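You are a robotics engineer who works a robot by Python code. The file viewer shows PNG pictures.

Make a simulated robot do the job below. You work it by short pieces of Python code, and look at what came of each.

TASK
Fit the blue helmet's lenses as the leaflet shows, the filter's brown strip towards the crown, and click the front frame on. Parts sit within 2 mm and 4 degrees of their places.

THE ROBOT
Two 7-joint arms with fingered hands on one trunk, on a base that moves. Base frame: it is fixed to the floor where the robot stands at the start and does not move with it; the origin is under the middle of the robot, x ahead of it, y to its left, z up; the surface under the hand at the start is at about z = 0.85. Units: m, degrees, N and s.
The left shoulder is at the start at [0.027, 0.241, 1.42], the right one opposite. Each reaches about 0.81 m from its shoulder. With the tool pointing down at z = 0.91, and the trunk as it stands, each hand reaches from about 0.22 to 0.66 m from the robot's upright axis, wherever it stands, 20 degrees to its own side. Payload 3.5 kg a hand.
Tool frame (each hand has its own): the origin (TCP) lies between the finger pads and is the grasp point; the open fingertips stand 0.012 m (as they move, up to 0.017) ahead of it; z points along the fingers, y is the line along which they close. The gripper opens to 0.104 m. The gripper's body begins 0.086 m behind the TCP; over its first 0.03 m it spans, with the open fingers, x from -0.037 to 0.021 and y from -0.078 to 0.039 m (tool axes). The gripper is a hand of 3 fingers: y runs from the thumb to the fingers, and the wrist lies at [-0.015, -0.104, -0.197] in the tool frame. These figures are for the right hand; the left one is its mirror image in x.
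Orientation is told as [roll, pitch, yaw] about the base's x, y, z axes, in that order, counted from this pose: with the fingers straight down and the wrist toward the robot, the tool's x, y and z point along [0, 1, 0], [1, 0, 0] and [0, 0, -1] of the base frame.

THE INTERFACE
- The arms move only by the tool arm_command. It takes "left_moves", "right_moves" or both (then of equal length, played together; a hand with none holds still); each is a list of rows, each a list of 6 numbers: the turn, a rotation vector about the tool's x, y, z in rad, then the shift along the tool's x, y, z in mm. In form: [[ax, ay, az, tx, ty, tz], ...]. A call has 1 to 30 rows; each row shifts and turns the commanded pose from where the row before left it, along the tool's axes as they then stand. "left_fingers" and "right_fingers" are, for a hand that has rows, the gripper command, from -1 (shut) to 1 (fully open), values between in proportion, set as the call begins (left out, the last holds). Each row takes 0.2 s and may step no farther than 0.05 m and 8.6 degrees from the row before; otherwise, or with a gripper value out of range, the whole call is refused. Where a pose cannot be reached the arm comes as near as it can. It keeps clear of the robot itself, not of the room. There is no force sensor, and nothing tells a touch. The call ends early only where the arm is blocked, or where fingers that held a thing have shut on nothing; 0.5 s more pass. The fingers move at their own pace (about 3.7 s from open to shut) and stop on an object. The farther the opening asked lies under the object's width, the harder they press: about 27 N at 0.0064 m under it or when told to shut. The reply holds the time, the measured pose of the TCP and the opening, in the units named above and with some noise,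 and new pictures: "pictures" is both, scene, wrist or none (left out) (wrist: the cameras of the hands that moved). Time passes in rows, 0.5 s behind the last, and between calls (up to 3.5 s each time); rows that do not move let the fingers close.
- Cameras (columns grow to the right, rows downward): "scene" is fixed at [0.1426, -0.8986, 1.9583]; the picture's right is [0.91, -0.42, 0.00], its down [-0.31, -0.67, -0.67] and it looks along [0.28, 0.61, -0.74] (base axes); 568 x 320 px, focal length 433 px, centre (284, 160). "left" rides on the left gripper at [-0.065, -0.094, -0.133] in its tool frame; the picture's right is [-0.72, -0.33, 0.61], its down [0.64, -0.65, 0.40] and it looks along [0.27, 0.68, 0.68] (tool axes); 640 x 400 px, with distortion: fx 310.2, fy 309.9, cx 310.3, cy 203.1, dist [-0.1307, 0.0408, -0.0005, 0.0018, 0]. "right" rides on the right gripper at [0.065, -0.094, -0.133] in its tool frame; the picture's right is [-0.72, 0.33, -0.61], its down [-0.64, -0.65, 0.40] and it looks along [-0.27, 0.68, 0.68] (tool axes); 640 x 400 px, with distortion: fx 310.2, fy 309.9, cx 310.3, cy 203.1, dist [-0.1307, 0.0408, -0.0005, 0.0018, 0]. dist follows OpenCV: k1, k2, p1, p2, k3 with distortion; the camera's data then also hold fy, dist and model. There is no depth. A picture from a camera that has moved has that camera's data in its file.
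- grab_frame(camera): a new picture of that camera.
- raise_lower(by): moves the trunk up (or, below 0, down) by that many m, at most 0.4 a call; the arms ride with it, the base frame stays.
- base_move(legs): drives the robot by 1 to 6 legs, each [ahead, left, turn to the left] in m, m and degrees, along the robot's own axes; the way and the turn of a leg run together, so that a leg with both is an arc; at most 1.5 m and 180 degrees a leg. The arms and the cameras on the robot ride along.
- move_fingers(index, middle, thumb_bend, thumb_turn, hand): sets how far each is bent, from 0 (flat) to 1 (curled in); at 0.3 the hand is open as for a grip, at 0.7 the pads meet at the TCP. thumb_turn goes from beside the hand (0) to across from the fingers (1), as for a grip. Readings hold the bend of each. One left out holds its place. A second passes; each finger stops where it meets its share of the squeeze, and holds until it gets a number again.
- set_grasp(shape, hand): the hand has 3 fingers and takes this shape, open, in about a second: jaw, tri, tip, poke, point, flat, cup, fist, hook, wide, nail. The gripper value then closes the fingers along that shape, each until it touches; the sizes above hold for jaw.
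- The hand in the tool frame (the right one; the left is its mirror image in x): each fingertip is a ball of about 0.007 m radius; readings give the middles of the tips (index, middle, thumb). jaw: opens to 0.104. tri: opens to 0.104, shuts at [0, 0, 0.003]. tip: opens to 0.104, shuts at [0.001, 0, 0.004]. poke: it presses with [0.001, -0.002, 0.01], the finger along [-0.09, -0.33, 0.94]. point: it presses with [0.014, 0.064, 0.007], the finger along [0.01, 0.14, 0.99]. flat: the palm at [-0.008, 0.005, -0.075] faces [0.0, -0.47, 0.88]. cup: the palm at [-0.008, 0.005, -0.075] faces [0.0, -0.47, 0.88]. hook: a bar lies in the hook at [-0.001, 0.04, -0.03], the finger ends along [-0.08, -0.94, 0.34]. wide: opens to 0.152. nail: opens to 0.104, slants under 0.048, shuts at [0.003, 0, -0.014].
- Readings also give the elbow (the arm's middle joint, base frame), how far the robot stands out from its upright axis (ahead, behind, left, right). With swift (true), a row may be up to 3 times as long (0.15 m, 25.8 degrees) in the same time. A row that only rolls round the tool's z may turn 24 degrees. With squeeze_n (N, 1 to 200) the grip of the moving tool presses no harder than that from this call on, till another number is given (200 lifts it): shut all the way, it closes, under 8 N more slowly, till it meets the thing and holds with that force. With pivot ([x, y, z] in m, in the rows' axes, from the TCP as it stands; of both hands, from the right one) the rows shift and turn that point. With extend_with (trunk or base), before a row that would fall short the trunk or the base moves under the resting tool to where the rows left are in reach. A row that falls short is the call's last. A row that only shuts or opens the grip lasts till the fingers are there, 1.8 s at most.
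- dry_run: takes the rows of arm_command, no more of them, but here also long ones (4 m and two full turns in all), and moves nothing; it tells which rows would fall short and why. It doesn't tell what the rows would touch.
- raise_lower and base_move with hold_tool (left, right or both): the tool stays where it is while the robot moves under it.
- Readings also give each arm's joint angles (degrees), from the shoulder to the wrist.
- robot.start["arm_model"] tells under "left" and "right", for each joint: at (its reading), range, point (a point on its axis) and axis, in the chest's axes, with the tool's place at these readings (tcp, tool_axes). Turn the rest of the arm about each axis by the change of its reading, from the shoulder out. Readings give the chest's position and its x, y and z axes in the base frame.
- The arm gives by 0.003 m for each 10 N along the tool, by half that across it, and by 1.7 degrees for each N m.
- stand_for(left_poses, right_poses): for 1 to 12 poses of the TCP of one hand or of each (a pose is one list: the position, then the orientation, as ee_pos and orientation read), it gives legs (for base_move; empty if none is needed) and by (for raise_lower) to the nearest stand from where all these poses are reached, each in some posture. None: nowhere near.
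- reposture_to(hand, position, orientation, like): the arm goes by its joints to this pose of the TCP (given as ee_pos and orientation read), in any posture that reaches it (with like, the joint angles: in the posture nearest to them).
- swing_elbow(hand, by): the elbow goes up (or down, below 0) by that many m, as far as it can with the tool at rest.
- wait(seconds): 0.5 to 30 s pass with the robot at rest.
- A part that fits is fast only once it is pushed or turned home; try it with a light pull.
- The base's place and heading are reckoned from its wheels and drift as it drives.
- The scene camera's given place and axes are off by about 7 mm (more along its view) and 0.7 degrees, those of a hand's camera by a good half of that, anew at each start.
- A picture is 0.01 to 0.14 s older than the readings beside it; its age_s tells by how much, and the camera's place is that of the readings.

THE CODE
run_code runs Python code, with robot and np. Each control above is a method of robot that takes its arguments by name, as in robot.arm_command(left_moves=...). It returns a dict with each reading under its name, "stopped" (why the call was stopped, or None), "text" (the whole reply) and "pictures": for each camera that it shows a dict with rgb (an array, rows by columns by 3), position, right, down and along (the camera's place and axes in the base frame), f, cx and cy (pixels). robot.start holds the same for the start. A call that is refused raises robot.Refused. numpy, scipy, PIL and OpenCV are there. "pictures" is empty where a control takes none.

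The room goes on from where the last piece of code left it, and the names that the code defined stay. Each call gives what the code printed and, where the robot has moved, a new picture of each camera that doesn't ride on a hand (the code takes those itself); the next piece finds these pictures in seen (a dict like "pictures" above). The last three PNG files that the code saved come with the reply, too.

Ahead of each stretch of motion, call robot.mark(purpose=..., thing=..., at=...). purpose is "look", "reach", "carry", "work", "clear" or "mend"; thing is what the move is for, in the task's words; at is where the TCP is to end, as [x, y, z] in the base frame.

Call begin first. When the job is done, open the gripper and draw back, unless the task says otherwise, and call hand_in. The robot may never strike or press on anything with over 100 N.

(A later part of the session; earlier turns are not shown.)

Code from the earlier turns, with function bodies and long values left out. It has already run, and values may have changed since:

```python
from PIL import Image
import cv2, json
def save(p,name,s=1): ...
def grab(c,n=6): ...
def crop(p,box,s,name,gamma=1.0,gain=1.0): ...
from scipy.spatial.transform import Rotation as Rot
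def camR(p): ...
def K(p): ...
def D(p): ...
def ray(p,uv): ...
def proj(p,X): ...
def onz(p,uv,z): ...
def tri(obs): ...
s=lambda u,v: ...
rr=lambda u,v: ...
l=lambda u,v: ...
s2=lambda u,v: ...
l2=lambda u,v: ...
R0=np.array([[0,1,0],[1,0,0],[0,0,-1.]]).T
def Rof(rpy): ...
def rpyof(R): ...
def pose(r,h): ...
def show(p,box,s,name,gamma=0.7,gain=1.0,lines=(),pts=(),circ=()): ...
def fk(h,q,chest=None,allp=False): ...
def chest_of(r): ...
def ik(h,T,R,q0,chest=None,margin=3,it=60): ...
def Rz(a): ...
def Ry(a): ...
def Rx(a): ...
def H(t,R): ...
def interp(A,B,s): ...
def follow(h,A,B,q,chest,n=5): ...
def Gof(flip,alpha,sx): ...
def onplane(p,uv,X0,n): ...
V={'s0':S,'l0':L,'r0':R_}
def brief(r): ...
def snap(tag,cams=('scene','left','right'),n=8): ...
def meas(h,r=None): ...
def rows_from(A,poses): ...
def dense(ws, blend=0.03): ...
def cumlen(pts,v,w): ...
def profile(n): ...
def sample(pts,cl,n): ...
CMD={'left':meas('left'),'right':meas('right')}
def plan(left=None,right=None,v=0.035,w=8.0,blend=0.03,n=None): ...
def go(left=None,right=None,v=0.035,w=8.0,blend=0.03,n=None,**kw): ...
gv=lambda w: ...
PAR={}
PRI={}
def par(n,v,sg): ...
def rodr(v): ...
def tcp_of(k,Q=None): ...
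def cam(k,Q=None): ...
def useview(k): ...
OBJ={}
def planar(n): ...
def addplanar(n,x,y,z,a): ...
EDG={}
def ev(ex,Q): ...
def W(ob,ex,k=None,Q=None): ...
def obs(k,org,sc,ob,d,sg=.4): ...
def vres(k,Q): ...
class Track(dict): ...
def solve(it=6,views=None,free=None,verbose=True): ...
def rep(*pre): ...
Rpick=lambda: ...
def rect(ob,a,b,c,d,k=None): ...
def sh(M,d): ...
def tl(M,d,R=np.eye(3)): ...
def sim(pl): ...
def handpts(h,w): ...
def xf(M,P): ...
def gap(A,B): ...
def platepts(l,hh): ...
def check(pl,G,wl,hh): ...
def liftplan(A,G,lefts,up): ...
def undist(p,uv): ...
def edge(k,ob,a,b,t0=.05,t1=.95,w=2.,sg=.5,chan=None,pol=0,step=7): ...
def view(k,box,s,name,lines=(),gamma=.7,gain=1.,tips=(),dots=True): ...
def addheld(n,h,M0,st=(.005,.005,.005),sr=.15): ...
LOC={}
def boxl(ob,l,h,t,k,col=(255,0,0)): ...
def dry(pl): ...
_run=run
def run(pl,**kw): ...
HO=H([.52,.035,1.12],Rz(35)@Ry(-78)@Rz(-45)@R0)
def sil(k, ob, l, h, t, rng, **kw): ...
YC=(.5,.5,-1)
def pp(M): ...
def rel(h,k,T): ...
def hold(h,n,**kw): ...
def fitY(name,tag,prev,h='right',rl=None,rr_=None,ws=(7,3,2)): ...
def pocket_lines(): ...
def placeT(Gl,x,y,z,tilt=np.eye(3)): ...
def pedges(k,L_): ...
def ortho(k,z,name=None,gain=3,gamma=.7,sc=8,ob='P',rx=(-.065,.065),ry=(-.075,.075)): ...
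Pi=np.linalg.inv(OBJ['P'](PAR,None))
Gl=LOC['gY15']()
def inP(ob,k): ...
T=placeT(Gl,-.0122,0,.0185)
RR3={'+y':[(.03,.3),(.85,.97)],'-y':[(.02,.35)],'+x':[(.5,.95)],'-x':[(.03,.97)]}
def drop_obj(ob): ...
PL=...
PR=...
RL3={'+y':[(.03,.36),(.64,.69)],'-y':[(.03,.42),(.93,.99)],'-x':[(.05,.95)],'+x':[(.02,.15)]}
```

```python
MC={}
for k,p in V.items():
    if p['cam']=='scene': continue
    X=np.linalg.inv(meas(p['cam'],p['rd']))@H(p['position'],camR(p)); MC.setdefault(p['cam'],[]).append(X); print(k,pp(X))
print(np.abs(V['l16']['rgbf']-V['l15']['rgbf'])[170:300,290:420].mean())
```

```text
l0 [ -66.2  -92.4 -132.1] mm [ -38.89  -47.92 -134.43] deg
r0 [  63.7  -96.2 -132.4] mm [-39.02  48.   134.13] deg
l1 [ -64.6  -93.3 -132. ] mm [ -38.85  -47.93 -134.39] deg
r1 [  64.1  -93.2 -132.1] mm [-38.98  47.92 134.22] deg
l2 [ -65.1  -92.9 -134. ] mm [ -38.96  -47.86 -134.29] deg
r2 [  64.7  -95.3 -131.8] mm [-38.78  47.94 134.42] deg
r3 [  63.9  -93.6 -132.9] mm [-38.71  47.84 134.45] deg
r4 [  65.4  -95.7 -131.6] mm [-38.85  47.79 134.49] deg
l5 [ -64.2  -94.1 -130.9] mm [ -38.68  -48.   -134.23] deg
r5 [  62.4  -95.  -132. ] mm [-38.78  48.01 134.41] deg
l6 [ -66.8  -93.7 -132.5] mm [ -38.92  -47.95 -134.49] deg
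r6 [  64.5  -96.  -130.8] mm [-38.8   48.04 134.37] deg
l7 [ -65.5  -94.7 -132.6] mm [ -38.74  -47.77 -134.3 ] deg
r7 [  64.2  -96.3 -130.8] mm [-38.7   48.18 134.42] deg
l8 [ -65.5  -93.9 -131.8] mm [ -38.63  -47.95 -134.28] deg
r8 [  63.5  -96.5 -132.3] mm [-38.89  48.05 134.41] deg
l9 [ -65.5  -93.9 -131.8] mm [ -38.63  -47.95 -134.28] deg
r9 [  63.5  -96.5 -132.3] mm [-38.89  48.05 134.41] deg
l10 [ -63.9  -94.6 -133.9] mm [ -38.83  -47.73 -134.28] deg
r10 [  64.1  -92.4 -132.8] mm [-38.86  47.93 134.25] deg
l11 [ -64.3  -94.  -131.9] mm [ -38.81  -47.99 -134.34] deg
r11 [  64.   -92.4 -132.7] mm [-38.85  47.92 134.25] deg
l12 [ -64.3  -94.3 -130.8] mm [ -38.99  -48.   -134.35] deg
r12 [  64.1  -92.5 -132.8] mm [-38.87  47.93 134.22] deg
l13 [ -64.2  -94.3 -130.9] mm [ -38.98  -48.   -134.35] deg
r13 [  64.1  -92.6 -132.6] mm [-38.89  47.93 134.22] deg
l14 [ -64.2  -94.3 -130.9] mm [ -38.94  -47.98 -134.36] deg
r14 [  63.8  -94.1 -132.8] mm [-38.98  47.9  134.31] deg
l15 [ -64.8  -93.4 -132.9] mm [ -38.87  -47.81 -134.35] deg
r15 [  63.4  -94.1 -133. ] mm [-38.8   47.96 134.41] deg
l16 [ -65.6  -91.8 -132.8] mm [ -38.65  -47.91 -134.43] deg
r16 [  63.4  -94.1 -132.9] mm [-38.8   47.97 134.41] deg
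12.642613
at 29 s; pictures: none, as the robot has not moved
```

```python
MN={}
for h,sx in (('left',-1),('right',1)):
    MN[h]=H([.065*sx,-.094,-.1327],Rot.from_matrix([X[:3,:3] for X in MC[h]]).mean().as_matrix())
def tcp0(k):
    p=V[k]
    if 'T0' not in p:
        Rc=Rot.from_matrix(camR(p)).as_matrix()
        p['T0']=interp(meas(p['cam'],p['rd']),H(p['position'],Rc)@np.linalg.inv(MN[p['cam']]),.5)
    return p['T0']
def tcp_of(k,Q=None):
    Q=Q or PAR; M=tcp0(k)
    if f'v_{k}0' in Q and f'v_{k}5' in Q:
        e=[Q[f'v_{k}{i}'] for i in range(6)]; M=H(M[:3,3]+e[:3],rodr(e[3:])@M[:3,:3])
    return M
def cam(k,Q=None):
    Q=Q or PAR; p=dict(V[k]); c=p['cam']; m=[Q[f'm_{c}{i}'] for i in range(6)]
    M=(H(p['position'],camR(p)) if c=='scene' else tcp_of(k,Q)@MN[c])@H(m[:3],rodr(m[3:]))
    p['position']=M[:3,3];p['right'],p['down'],p['along']=M[:3,:3].T
    return p
def useview(k):
    if V[k]['cam']!='scene' and f'v_{k}0' not in PAR:
        for i in range(6): par(f'v_{k}{i}',0,.0006 if i<3 else .0012)
for n in PRI:
    if n.startswith('v_') and n[-1] in '012': PRI[n]=(0,.0006)
solve(6)
for it_ in range(1):
    pedges('l16',PL); pedges('r16',PR); pedges('r15',PR)
    for k,rg in (('l15',RL3),('l16',RL3),('r15',RR3),('r16',RR3)): sil(k,'gY15','Yl','Yh/2','Yt',rg,w=2,chan=YC)
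    solve(4)
rep('m_','P','o','w','b','n','r','v_l16','v_r16','Y','K','F')
print(pp(LOC['gY15']()),'in pocket',pp(inP('gY15','l16')))
for n,t in (('hY6',7),('hY9',9),('hY11',11),('hY12',12)):
    X=np.linalg.inv(tcp_of(f'l{t}'))@OBJ[n](PAR,f'r{t}'); print(t,pp(X),[(np.linalg.inv(X)@np.r_[x,1])[:3] for x in V[f'l{t}']['rd']['left_fingertips']],[(np.linalg.inv(LOC[n]())@np.r_[x,1])[2].round(4) for x in V[f'l{t}']['rd']['right_fingertips']])
view('l16',(200,110,480,400),4,'a.png',boxl('gY15','Yl','Yh/2','Yt','r16')+pocket_lines(),gamma=.55)
```

```text
{'l0': 0.85, 'l10': 0.12, 'l11': 0.21, 'l12': 0.14, 'l13': 0.13, 'l14': 0.47, 'l15': 0.84, 'l16': 0.58, 'l2': 0.69, 'l5': 1.07, 'l6': 0.22, 'l7': 0.25, 'l9': 0.54, 'r0': 0.66, 'r1': 0.54, 'r10': 0.18, 'r11': 0.19, 'r12': 0.18, 'r13': 0.21, 'r14': 0.4, 'r15': 0.31, 'r16': 0.41, 'r2': 1.07, 'r5': 0.74, 'r6': 0.58, 'r7': 0.93, 'r9': 0.22, 's0': 0.55, 's1': 0.57}
{'l0': 0.85, 'l10': 0.12, 'l11': 0.21, 'l12': 0.14, 'l13': 0.13, 'l14': 0.47, 'l15': 0.84, 'l16': 0.59, 'l2': 0.69, 'l5': 1.07, 'l6': 0.22, 'l7': 0.25, 'l9': 0.54, 'r0': 0.66, 'r1': 0.54, 'r10': 0.17, 'r11': 0.19, 'r12': 0.17, 'r13': 0.21, 'r14': 0.4, 'r15': 0.31, 'r16': 0.43, 'r2': 1.07, 'r5': 0.74, 'r6': 0.58, 'r7': 0.93, 'r9': 0.22, 's0': 0.55, 's1': 0.57}
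m_scene0=1.1±5.9  m_scene1=4.3±5.5  m_scene2=-9.0±3.7  m_scene3=-4.1±4.0  m_scene4=-4.2±4.3  m_scene5=3.7±3.2  m_left0=0.3±0.6  m_left1=1.7±0.5  m_left2=-1.9±0.5  m_left3=1.4±1.5  m_left4=-3.6±1.6  m_left5=-9.6±1.4  m_right0=3.4±0.5  m_right1=-0.1±0.5  m_right2=-3.7±0.5  m_right3=-4.0±1.4  m_right4=-1.8±1.2  m_right5=2.5±1.2  Kx=460.5±0.5  Ky=-167.7±2.5  Kz=858.1±0.5  Ka=116.7±1.4  Px=585.8±0.4  Py=161.6±0.5  Pz=974.5±0.5  Pa=219.2±1.7  Fx=497.9±0.5  Fy=-371.6±0.6  Fz=862.3±0.9  Fa=390.6±2.7  rl=65.7±0.1  rh=15.7±0.3  Yx=0.1±0.2  Yy=-66.6±2.5  Yh=50.9±0.1  Yl=54.1±0.1  oa=49.3±0.1  ob=59.4±0.1  wt=4.1±0.1  wh=14.5±0.1  ba=57.7±0.2  bb=66.3±0.2  nw=16.3±0.1  rx=13.7±0.4  rd=4.2±0.6  Yt=1.1±0.1  wA0=727.1±1.0  wA1=13.7±0.7  wA2=1115.5±0.6  wB0=580.6±0.8  wB1=-18.7±0.7  wB2=855.4±1.3  ry=53.6±1.2  r0=-38.3±0.0  w0=-32.4±0.3  w1=8.5±0.9  wy=47.4±0.2  v_l160=0.9±0.3  v_l161=-0.1±0.3  v_l162=-0.5±0.4  v_l163=-0.5±1.1  v_l164=-0.3±1.1  v_l165=0.2±1.0  v_r160=-0.0±0.4  v_r161=0.1±0.4  v_r162=-0.1±0.5  v_r163=-0.1±1.1  v_r164=0.2±1.2  v_r165=0.3±1.1
[-1.  -0.9 -3.6] mm [0.67 2.13 0.94] deg in pocket [-12.1   0.4  19.1] mm [ 0.04  0.07 -0.  ] deg
7 [2.  0.9 5.7] mm [ 0.01 -0.34 -0.  ] deg [array([-0.0087,  0.0406, -0.    ]), array([ 0.0087,  0.0408, -0.0018]), array([-0.0018, -0.0429, -0.0022])] [np.float64(0.0037), np.float64(0.0047), np.float64(-0.0083)]
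9 [-1.6 -6.5  9.8] mm [-7.72 -3.58 -9.31] deg [array([-0.0094,  0.0303, -0.0009]), array([ 0.0072,  0.0352, -0.003 ]), array([ 0.004 , -0.0181, -0.0111])] [np.float64(0.0045), np.float64(0.0052), np.float64(-0.0084)]
11 [-0.3  0.5  1.3] mm [ 2.42 -0.13 -0.3 ] deg [array([-0.0056,  0.0388,  0.0009]), array([0.0112, 0.0388, 0.0021]), array([-0.0002, -0.0407,  0.0039])] [np.float64(0.0041), np.float64(0.0054), np.float64(-0.0081)]
12 [-0.6  0.6 -2.3] mm [2.12 3.44 0.72] deg [array([-0.0054,  0.0286,  0.0053]), array([0.0115, 0.0288, 0.0058]), array([-0.0003, -0.0293,  0.0053])] [np.float64(0.0048), np.float64(0.0055), np.float64(-0.0081)]
at 29 s; pictures: a.png
```

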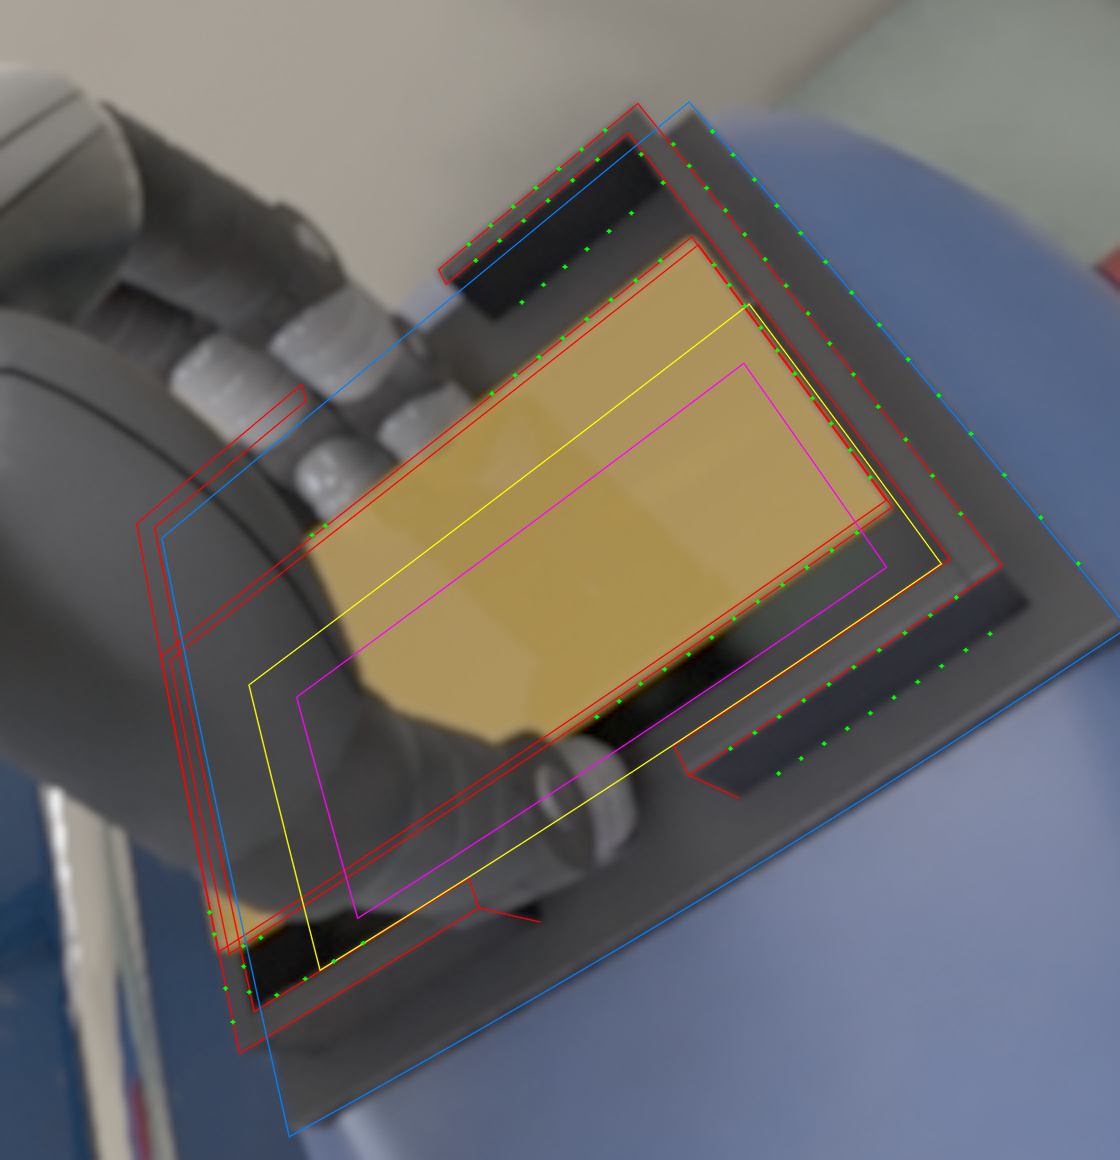

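```python
A=CMD['left']
r=_run({'left':[sh(A,[0,-.0002,-.001]),sh(A,[0,-.0002,-.0012]),sh(A,[0,-.0002,-.0012]),sh(A,[0,-.0002,-.0012])]},left_fingers=gv(.056))
snap(17,('left','right'));useview('l17');useview('r17')
view('l17',(220,120,480,390),5,'a.png',pocket_lines(),gamma=.55); view('r17',(170,130,340,290),6,'b.png',pocket_lines(),gamma=.55); ortho('l17',0,'c.png',2.2);
```

```text
t 29.9 stopped None
left [0.5732, 0.1599, 0.99] [-2.0, -0.5, 13.5] w 0.0561 bend [0.48, 0.48, 0.49, 1.0] q [38.2, 12.2, -31.9, 85.9, 4.0, -81.7, 43.7]
    tips [[-0.0061, 0.0364, 0.005], [0.0106, 0.035, 0.0048], [0.0007, -0.0362, 0.0029]]
right [0.5572, -0.0199, 1.1203] [44.4, 8.2, 35.0] w 0.0213 bend [0.62, 0.61, 0.62, 1.0] q [60.7, 3.7, -20.3, 53.0, 64.9, -86.0, 3.8]
    tips [[0.0074, 0.0181, 0.0044], [-0.0109, 0.0193, 0.0035], [-0.0001, -0.0188, 0.0033]]
left err mm [-0.3  0.6  0.3] deg [ 0.23  0.31 -0.08]
at 30 s; pictures: scene, a.png, b.png, c.png
```

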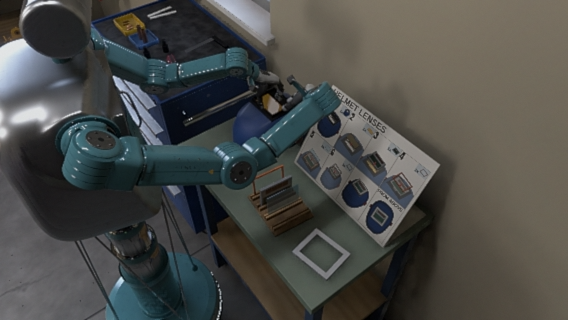

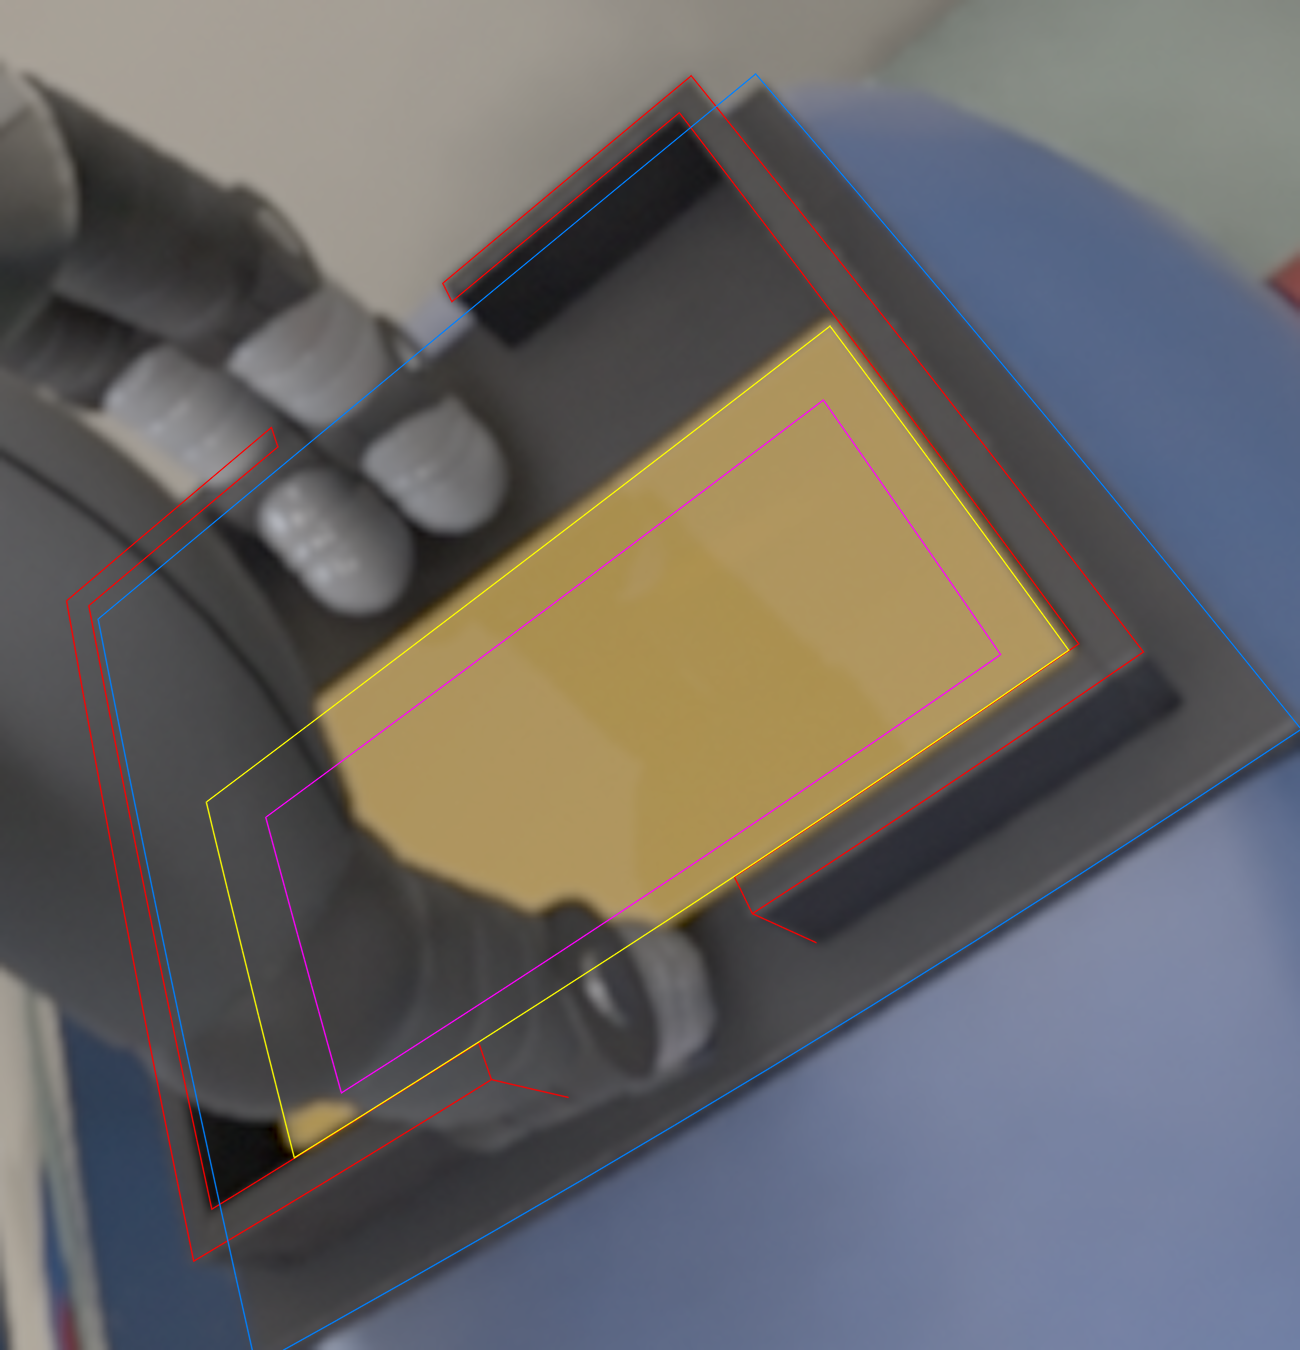

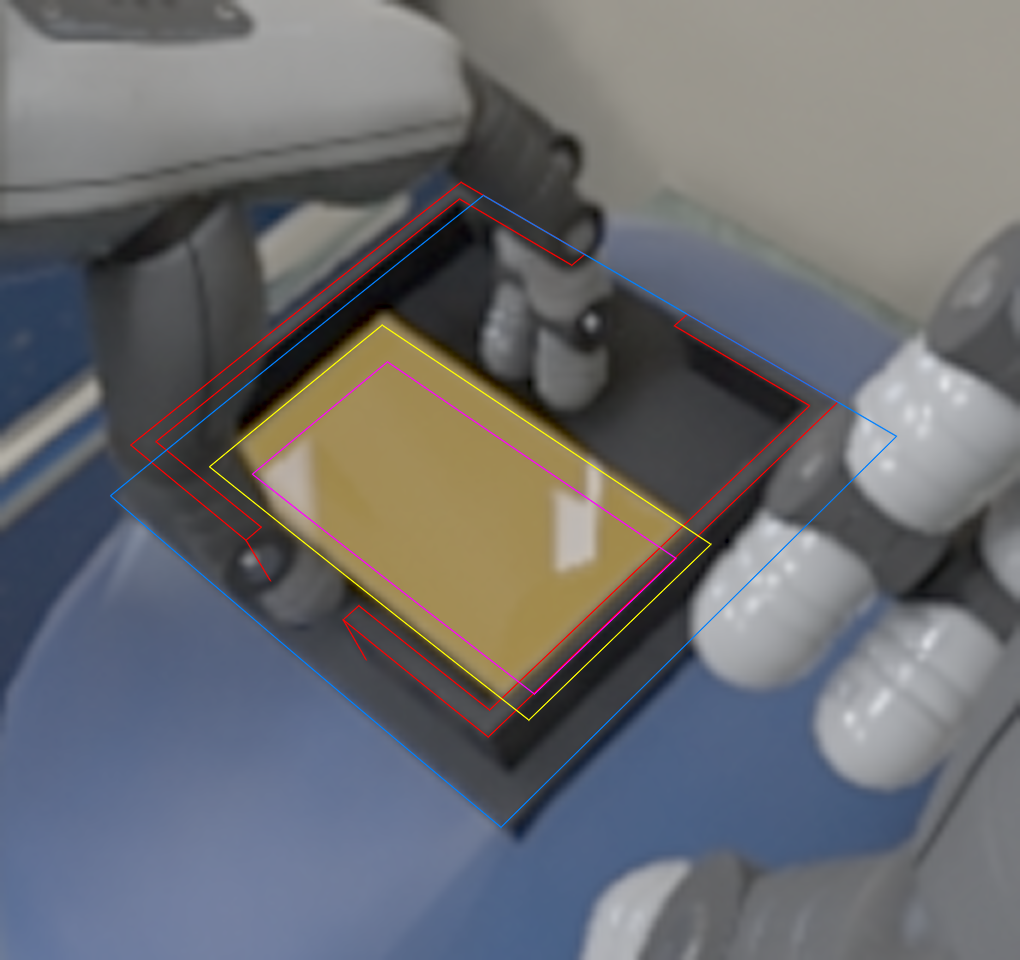

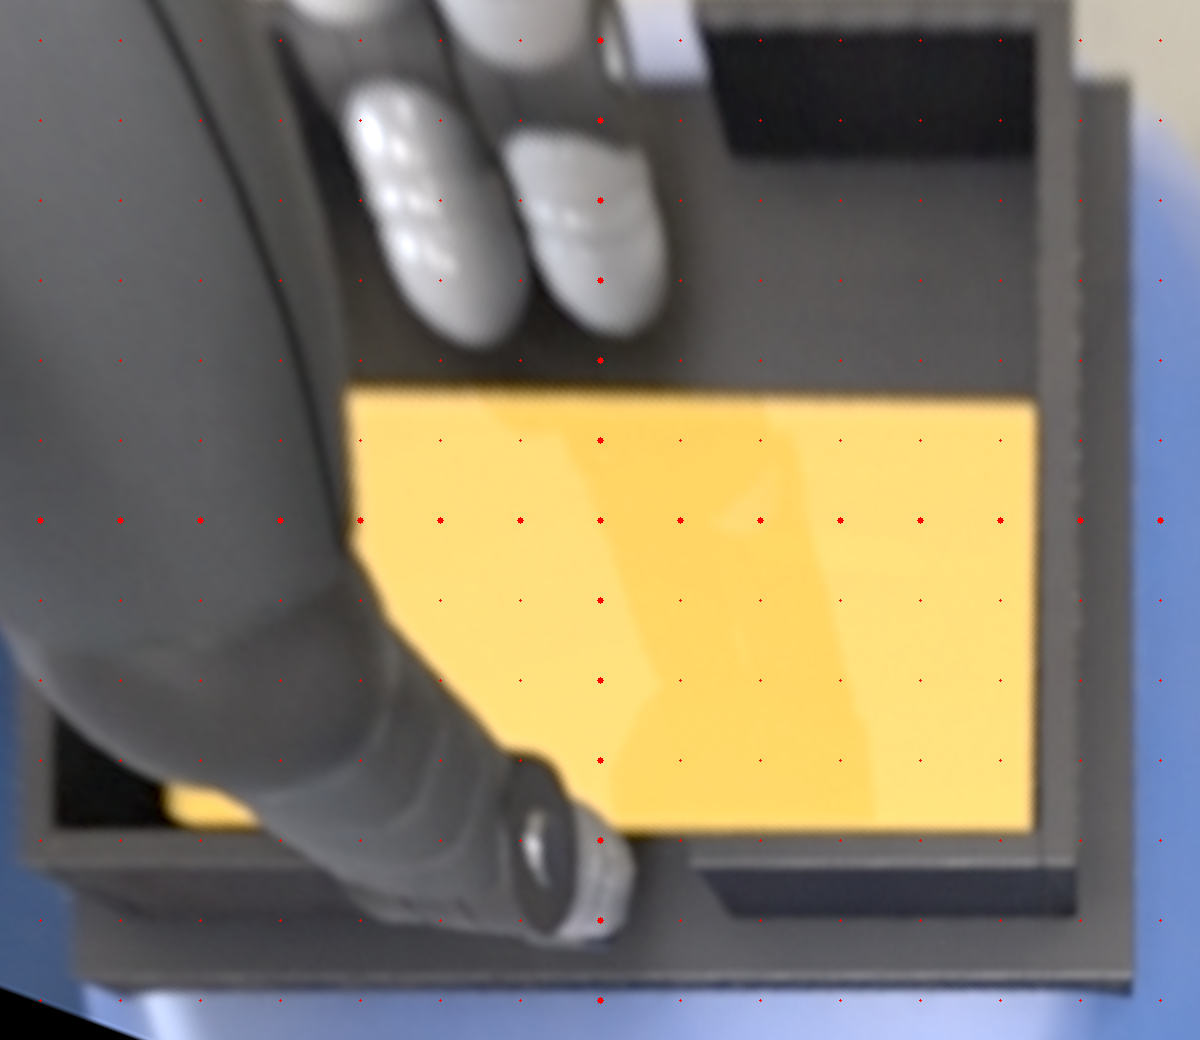

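```python
def addloose(n,x,y,z,st=(.003,.003,.003),sr=.08):
    for i in range(6): par(f'{n}_{i}',0,st[i] if i<3 else sr)
    def f(Q,k):
        e=[Q[f'{n}_{i}'] for i in range(6)]; return OBJ['P'](Q,k)@H(np.array([x,y,z])+e[:3],rodr(e[3:])@R0)
    OBJ[n]=f
addloose('pY17',-.012,0,0)
fr=lambda *pre:(lambda n:n.startswith(pre))
for w_ in (3,2):
    pedges('l17',[e for i,e in enumerate(PL) if i not in (3,)]+[('-oa+wt,ob-wt,wh','-oa+wt,nw,wh',.03,.25)]); pedges('r17',PR+[('oa-wt,ob-wt,wh','-oa,ob-wt,wh',.03,.6)])
    edge('l17','pY17','-Yl,Yh/2,-Yt','Yl,Yh/2,-Yt',.03,.76,w=w_,chan=YC); edge('l17','pY17','-Yl,-Yh/2,-Yt','-Yl,Yh/2,-Yt',.05,.95,w=w_,chan=YC); edge('l17','pY17','Yl,-Yh/2,-Yt','Yl,Yh/2,-Yt',.02,.07,w=w_,chan=YC)
    edge('r17','pY17','-Yl,Yh/2,-Yt','Yl,Yh/2,-Yt',.35,.97,w=w_,chan=YC);edge('r17','pY17','-Yl,Yh/2,-Yt ','Yl,Yh/2,-Yt',.1,.26,w=w_,chan=YC); edge('r17','pY17','Yl,-Yh/2,-Yt','Yl,Yh/2,-Yt',.25,.95,w=w_,chan=YC); edge('r17','pY17','-Yl,-Yh/2,-Yt','Yl,-Yh/2,-Yt',.12,.8,w=w_,chan=YC)
    solve(4,views=['l17','r17'],free=fr('pY17','v_'))
print(pp(inP('pY17','l17'))); rep('pY17','v_l17')
Pi=np.linalg.inv(OBJ['P'](PAR,None))
print([(Pi@np.r_[x,1])[:3]*1000 for x in W('pY17','[(Yl,Yh/2,-Yt),(-Yl,Yh/2,-Yt),(Yl,-Yh/2,-Yt),(-Yl,-Yh/2,-Yt)]')])
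ortho('l17',0,'a.png',2,1); ortho('r17',0,'b.png',2.4,.9);
```

```text
{'l17': 0.39, 'r17': 0.34}
{'l17': 0.38, 'r17': 0.34}
[-11.9   0.1  -0.1] mm [ 0.22 -4.59 -0.92] deg
v_l170=0.6±0.1  v_l171=0.4±0.1  v_l172=-0.6±0.2  v_l173=-0.5±1.1  v_l174=-0.3±1.0  v_l175=-0.3±1.0  pY17_0=0.1±0.3  pY17_1=0.1±0.1  pY17_2=-0.1±0.4  pY17_3=3.8±8.5  pY17_4=-80.1±12.9  pY17_5=-16.1±5.1
[array([14.2237, 53.7461,  3.2467]), array([ 12.4986, -54.3591,   2.7631]), array([-36.4674,  54.5733,  -0.8219]), array([-38.1926, -53.532 ,  -1.3054])]
at 30 s; pictures: a.png, b.png
```

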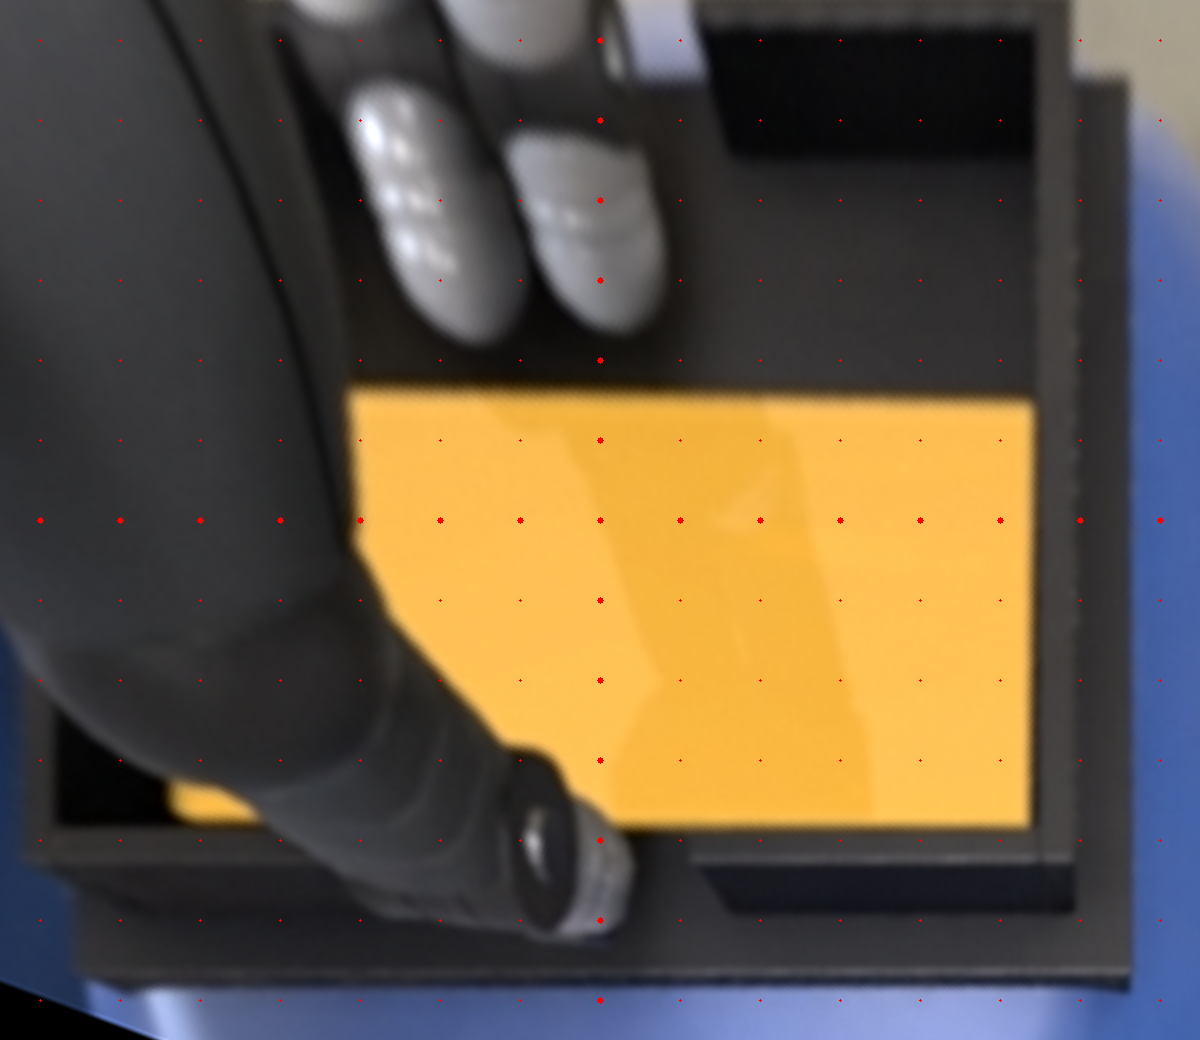

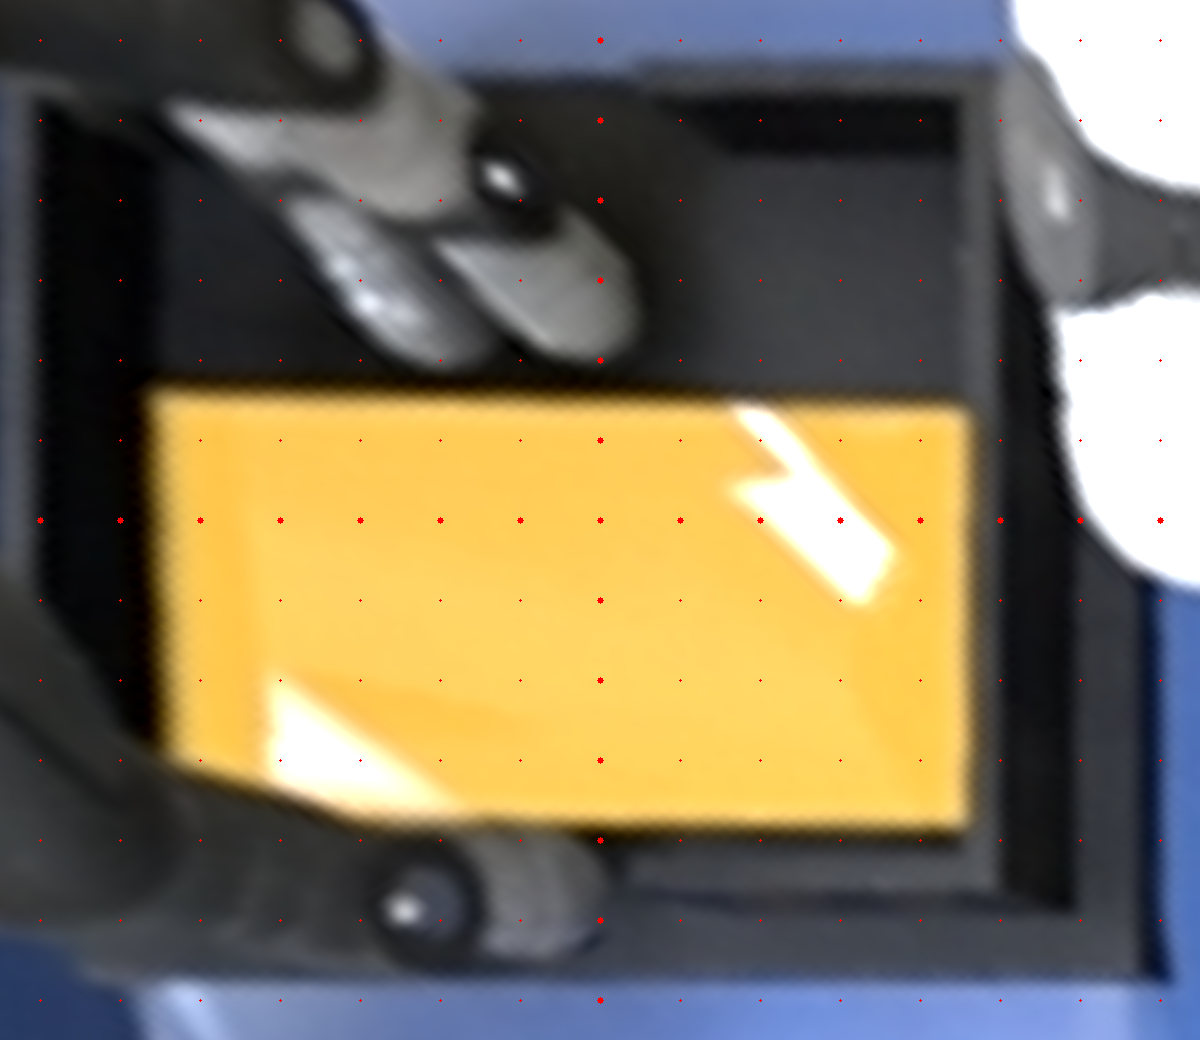

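```python
def shP(M,d): return sh(M,OBJ['P'](PAR,None)[:3,:3]@np.array(d,float))
A=CMD['left']
robot.mark(purpose='work',thing='yellow inner lens',at=[float(x) for x in shP(A,[-.009,0,-.0013])[:3,3]])
r=_run({'left':[shP(A,[-x,0,-.0013]) for x in (.001,.003,.005,.007,.009)]})
snap(18,('left','right'));useview('l18');useview('r18')
def fitpY(t):
    n=f'pY{t}';l_,r_=f'l{t}',f'r{t}';addloose(n,-.012,0,-.001)
    for w_ in (3,2):
        pedges(l_,[e for i,e in enumerate(PL) if i not in (3,4,10)]); pedges(r_,PR+[('oa-wt,ob-wt,wh','-oa,ob-wt,wh',.03,.6)])
        edge(l_,n,'-Yl,Yh/2,-Yt','Yl,Yh/2,-Yt',.03,.4,w=w_,chan=YC); edge(l_,n,'-Yl,-Yh/2,-Yt','-Yl,Yh/2,-Yt',.05,.95,w=w_,chan=YC)
        edge(r_,n,'-Yl,Yh/2,-Yt','Yl,Yh/2,-Yt',.8,.97,w=w_,chan=YC);edge(r_,n,'-Yl,Yh/2,-Yt ','Yl,Yh/2,-Yt',.1,.4,w=w_,chan=YC); edge(r_,n,'Yl,-Yh/2,-Yt','Yl,Yh/2,-Yt',.25,.95,w=w_,chan=YC); edge(r_,n,'-Yl,-Yh/2,-Yt','Yl,-Yh/2,-Yt',.12,.8,w=w_,chan=YC)
        solve(4,views=[l_,r_],free=fr(n,'v_'))
    print(pp(inP(n,l_))); rep('v_'+l_,'v_'+r_)
    print([(Pi@np.r_[x,1])[:3]*1000 for x in W(n,'[(Yl,Yh/2,-Yt),(-Yl,Yh/2,-Yt),(Yl,-Yh/2,-Yt),(-Yl,-Yh/2,-Yt)]')])
    ortho(l_,0,'a.png',2,1); ortho(r_,0,'b.png',2.4,.9)
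fitpY(18)
```

```text
t 31.2 stopped None
left [0.5638, 0.1586, 0.9866] [-2.0, -0.5, 13.5] w 0.0561 bend [0.48, 0.48, 0.49, 1.0] q [36.7, 12.6, -32.0, 88.4, 3.6, -82.7, 44.3]
    tips [[-0.0061, 0.0364, 0.005], [0.0106, 0.035, 0.0048], [0.0007, -0.0362, 0.0029]]
right [0.5572, -0.0199, 1.1203] [44.4, 8.2, 35.0] w 0.0213 bend [0.62, 0.61, 0.62, 1.0] q [60.7, 3.7, -20.3, 53.0, 64.9, -86.0, 3.8]
    tips [[0.0074, 0.0181, 0.0044], [-0.0109, 0.0193, 0.0035], [-0.0001, -0.0188, 0.0033]]
left err mm [-0.9  1.2 -1.8] deg [ 0.23  0.31 -0.08]
{'l18': 0.36, 'r18': 0.3}
{'l18': 0.37, 'r18': 0.3}
[-12.4   0.3  -2.1] mm [ 0.33 -2.26 -0.35] deg
v_l180=0.8±0.2  v_l181=-0.1±0.1  v_l182=-0.3±0.2  v_l183=-0.0±1.2  v_l184=0.6±1.1  v_l185=-0.7±1.0  v_r180=-0.2±0.3  v_r181=0.1±0.4  v_r182=-0.2±0.5  v_r183=-0.0±1.1  v_r184=0.2±1.2  v_r185=0.2±1.1
[array([13.2437, 54.168 ,  0.2391]), array([ 12.5979, -53.9483,  -0.3898]), array([-37.5768,  54.4832,  -1.7629]), array([-38.2226, -53.6331,  -2.3918])]
at 31 s; pictures: scene, a.png, b.png
```

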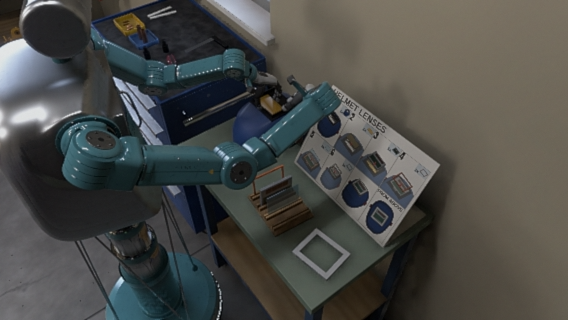

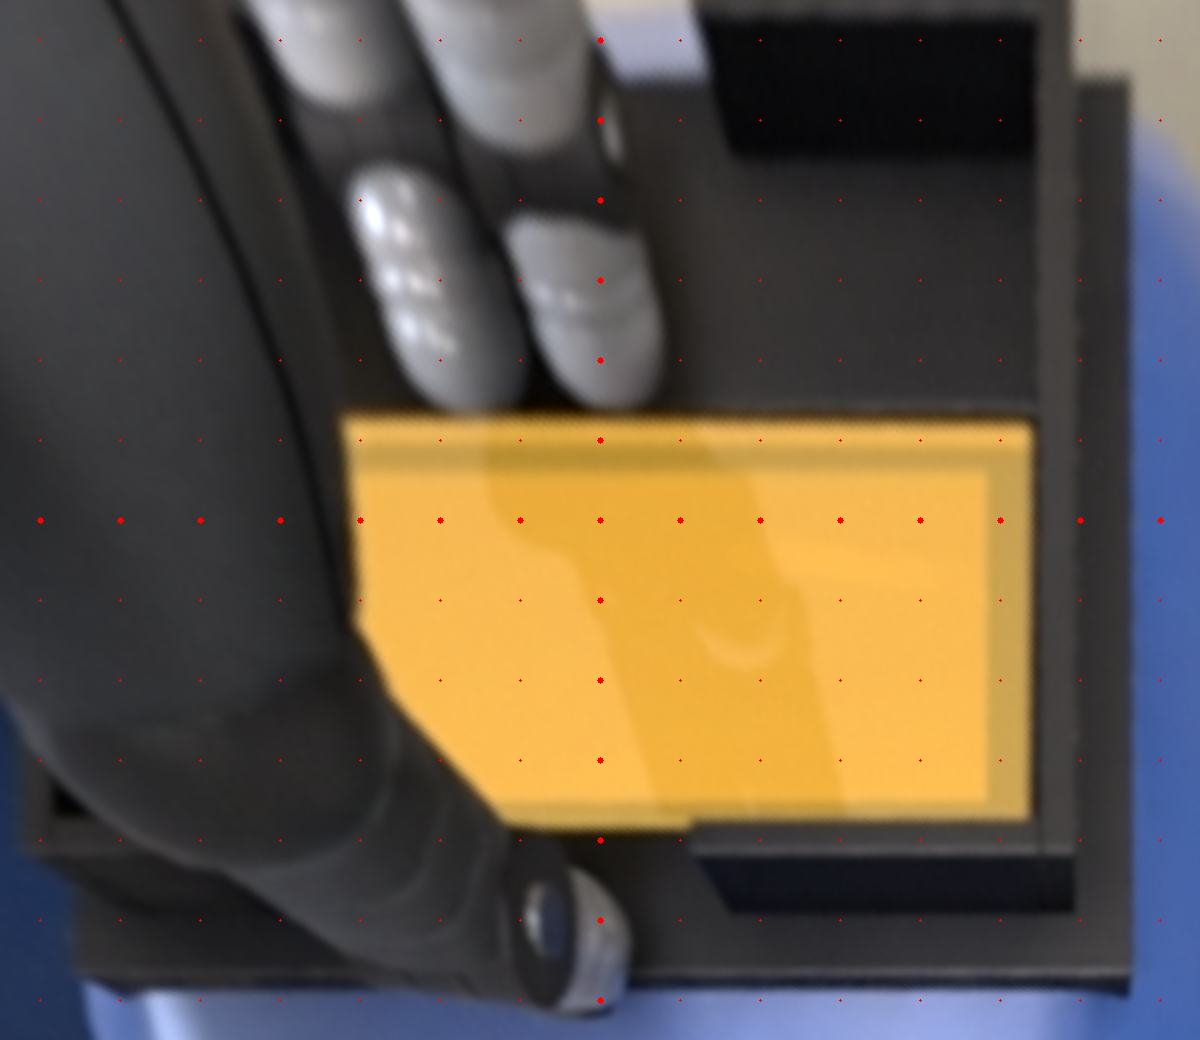

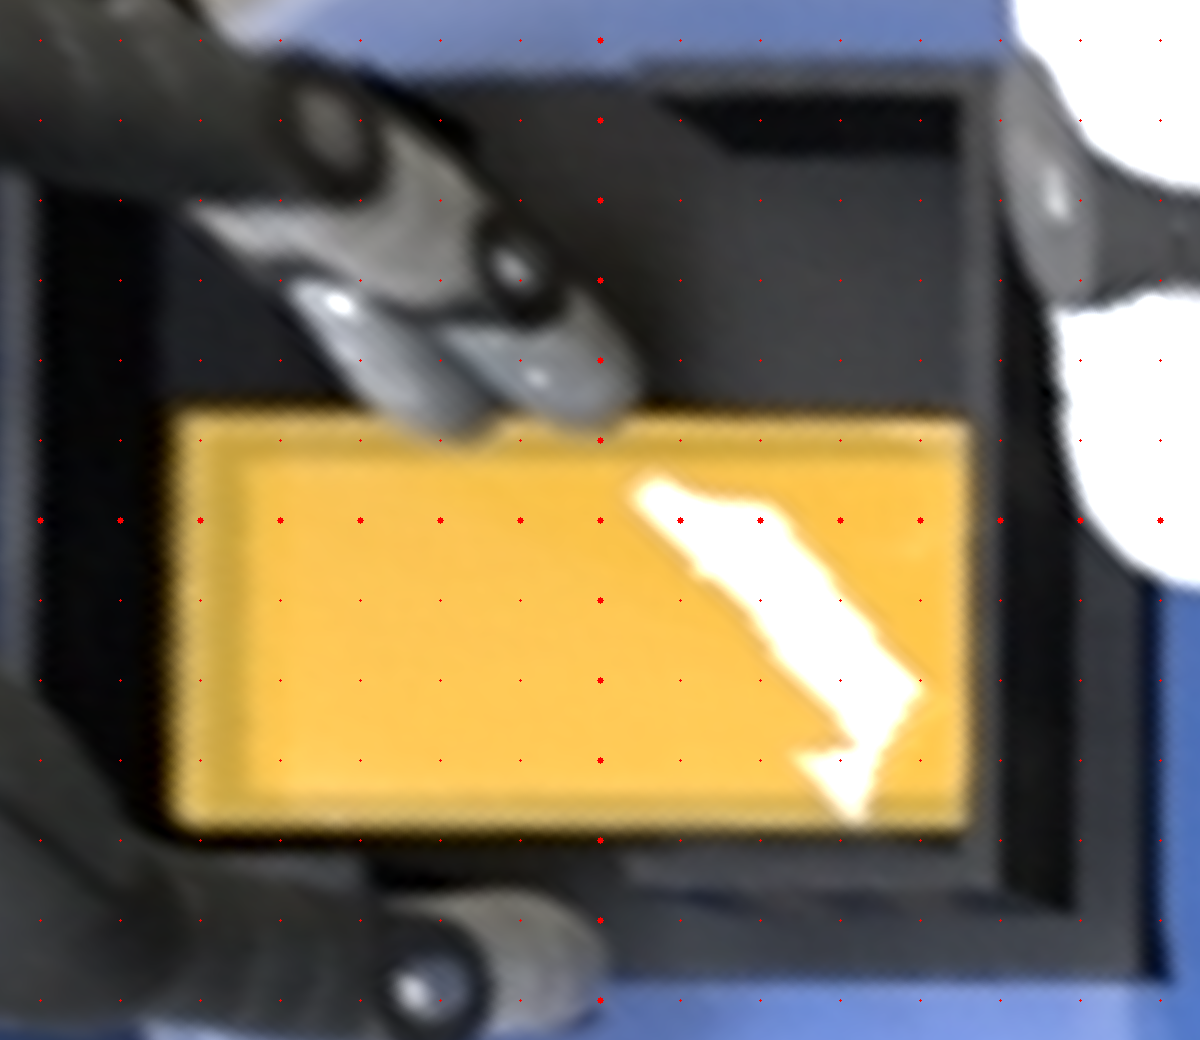

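```python
A=CMD['left']
yD='(D1+D2)/2'
Tp=H(W('K',f'Dx+0.039,{yD},Dh-0.0055'),Rpick())
mid=interp(CMD['right'],sh(Tp,[0,0,.07]),.55); mid[2,3]+=.01
pl=plan(left=[sh(A,[0,0,.07]),interp(sh(A,[0,0,.07]),tl(HO,[0,0,-.06]),.6)],right=[mid,sh(Tp,[0,0,.06]),sh(Tp,[0,0,.03])],blend=.04)
print([round(gap(xf(a,handpts('left',.1)),xf(b,handpts('right',0.02))),3) for a,b in zip(pl['left'],pl['right'])])
robot.mark(purpose='reach',thing='filter',at=[float(x) for x in Tp[:3,3]])
r=run(pl,left_fingers=1)
snap(19);useview('l19');useview('r19')
def rack_lines():
    return [(rect('K',f'{c}x-{c}l,{y},0',f'{c}x-{c}l,{y},{c}h',f'{c}x+{c}l,{y},{c}h',f'{c}x+{c}l,{y},0'),(255,0,0)) for c,y in (('C','Cy'),('D','D1'),('D','D2'),('G','G1'))]+[(rect('K','kl,k1,0','-kl,k1,0','-kl,k2,0','kl,k2,0'),(0,255,0))]
view('r19',(0,0,640,400),2,'a.png',rack_lines(),tips=['right']); view('l19',(0,0,640,400),2,'b.png',pocket_lines())
```

```text
[0.087, 0.091, 0.103, 0.118, 0.121, 0.12, 0.118, 0.115, 0.113, 0.112, 0.111, 0.113, 0.118, 0.119]
14 rows: every row is in reach
t 34.5 stopped None
left [0.5083, 0.0635, 1.1021] [33.5, -34.4, -9.7] w 0.1015 bend [0.3, 0.3, 0.33, 0.97] q [41.4, 8.5, -67.2, 105.6, -38.8, -98.2, 43.6]
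    tips [[-0.0058, 0.059, 0.0032], [0.0112, 0.0582, 0.0044], [-0.0004, -0.0604, 0.001]]
right [0.4974, -0.144, 0.9717] [0.3, 0.2, 96.9] w 0.0213 bend [0.62, 0.61, 0.62, 1.0] q [46.5, 17.7, -30.2, 65.8, 69.0, -90.9, -74.9]
    tips [[0.0074, 0.0181, 0.0044], [-0.0109, 0.0193, 0.0035], [-0.0001, -0.0188, 0.0033]]
left err mm [-0.7 -0.3 -0.8] deg [0.2  0.47 0.16]
right err mm [ 0.6 -1.9 -1. ] deg [-0.23  0.27  0.21]
at 34 s; pictures: scene, a.png, b.png
```

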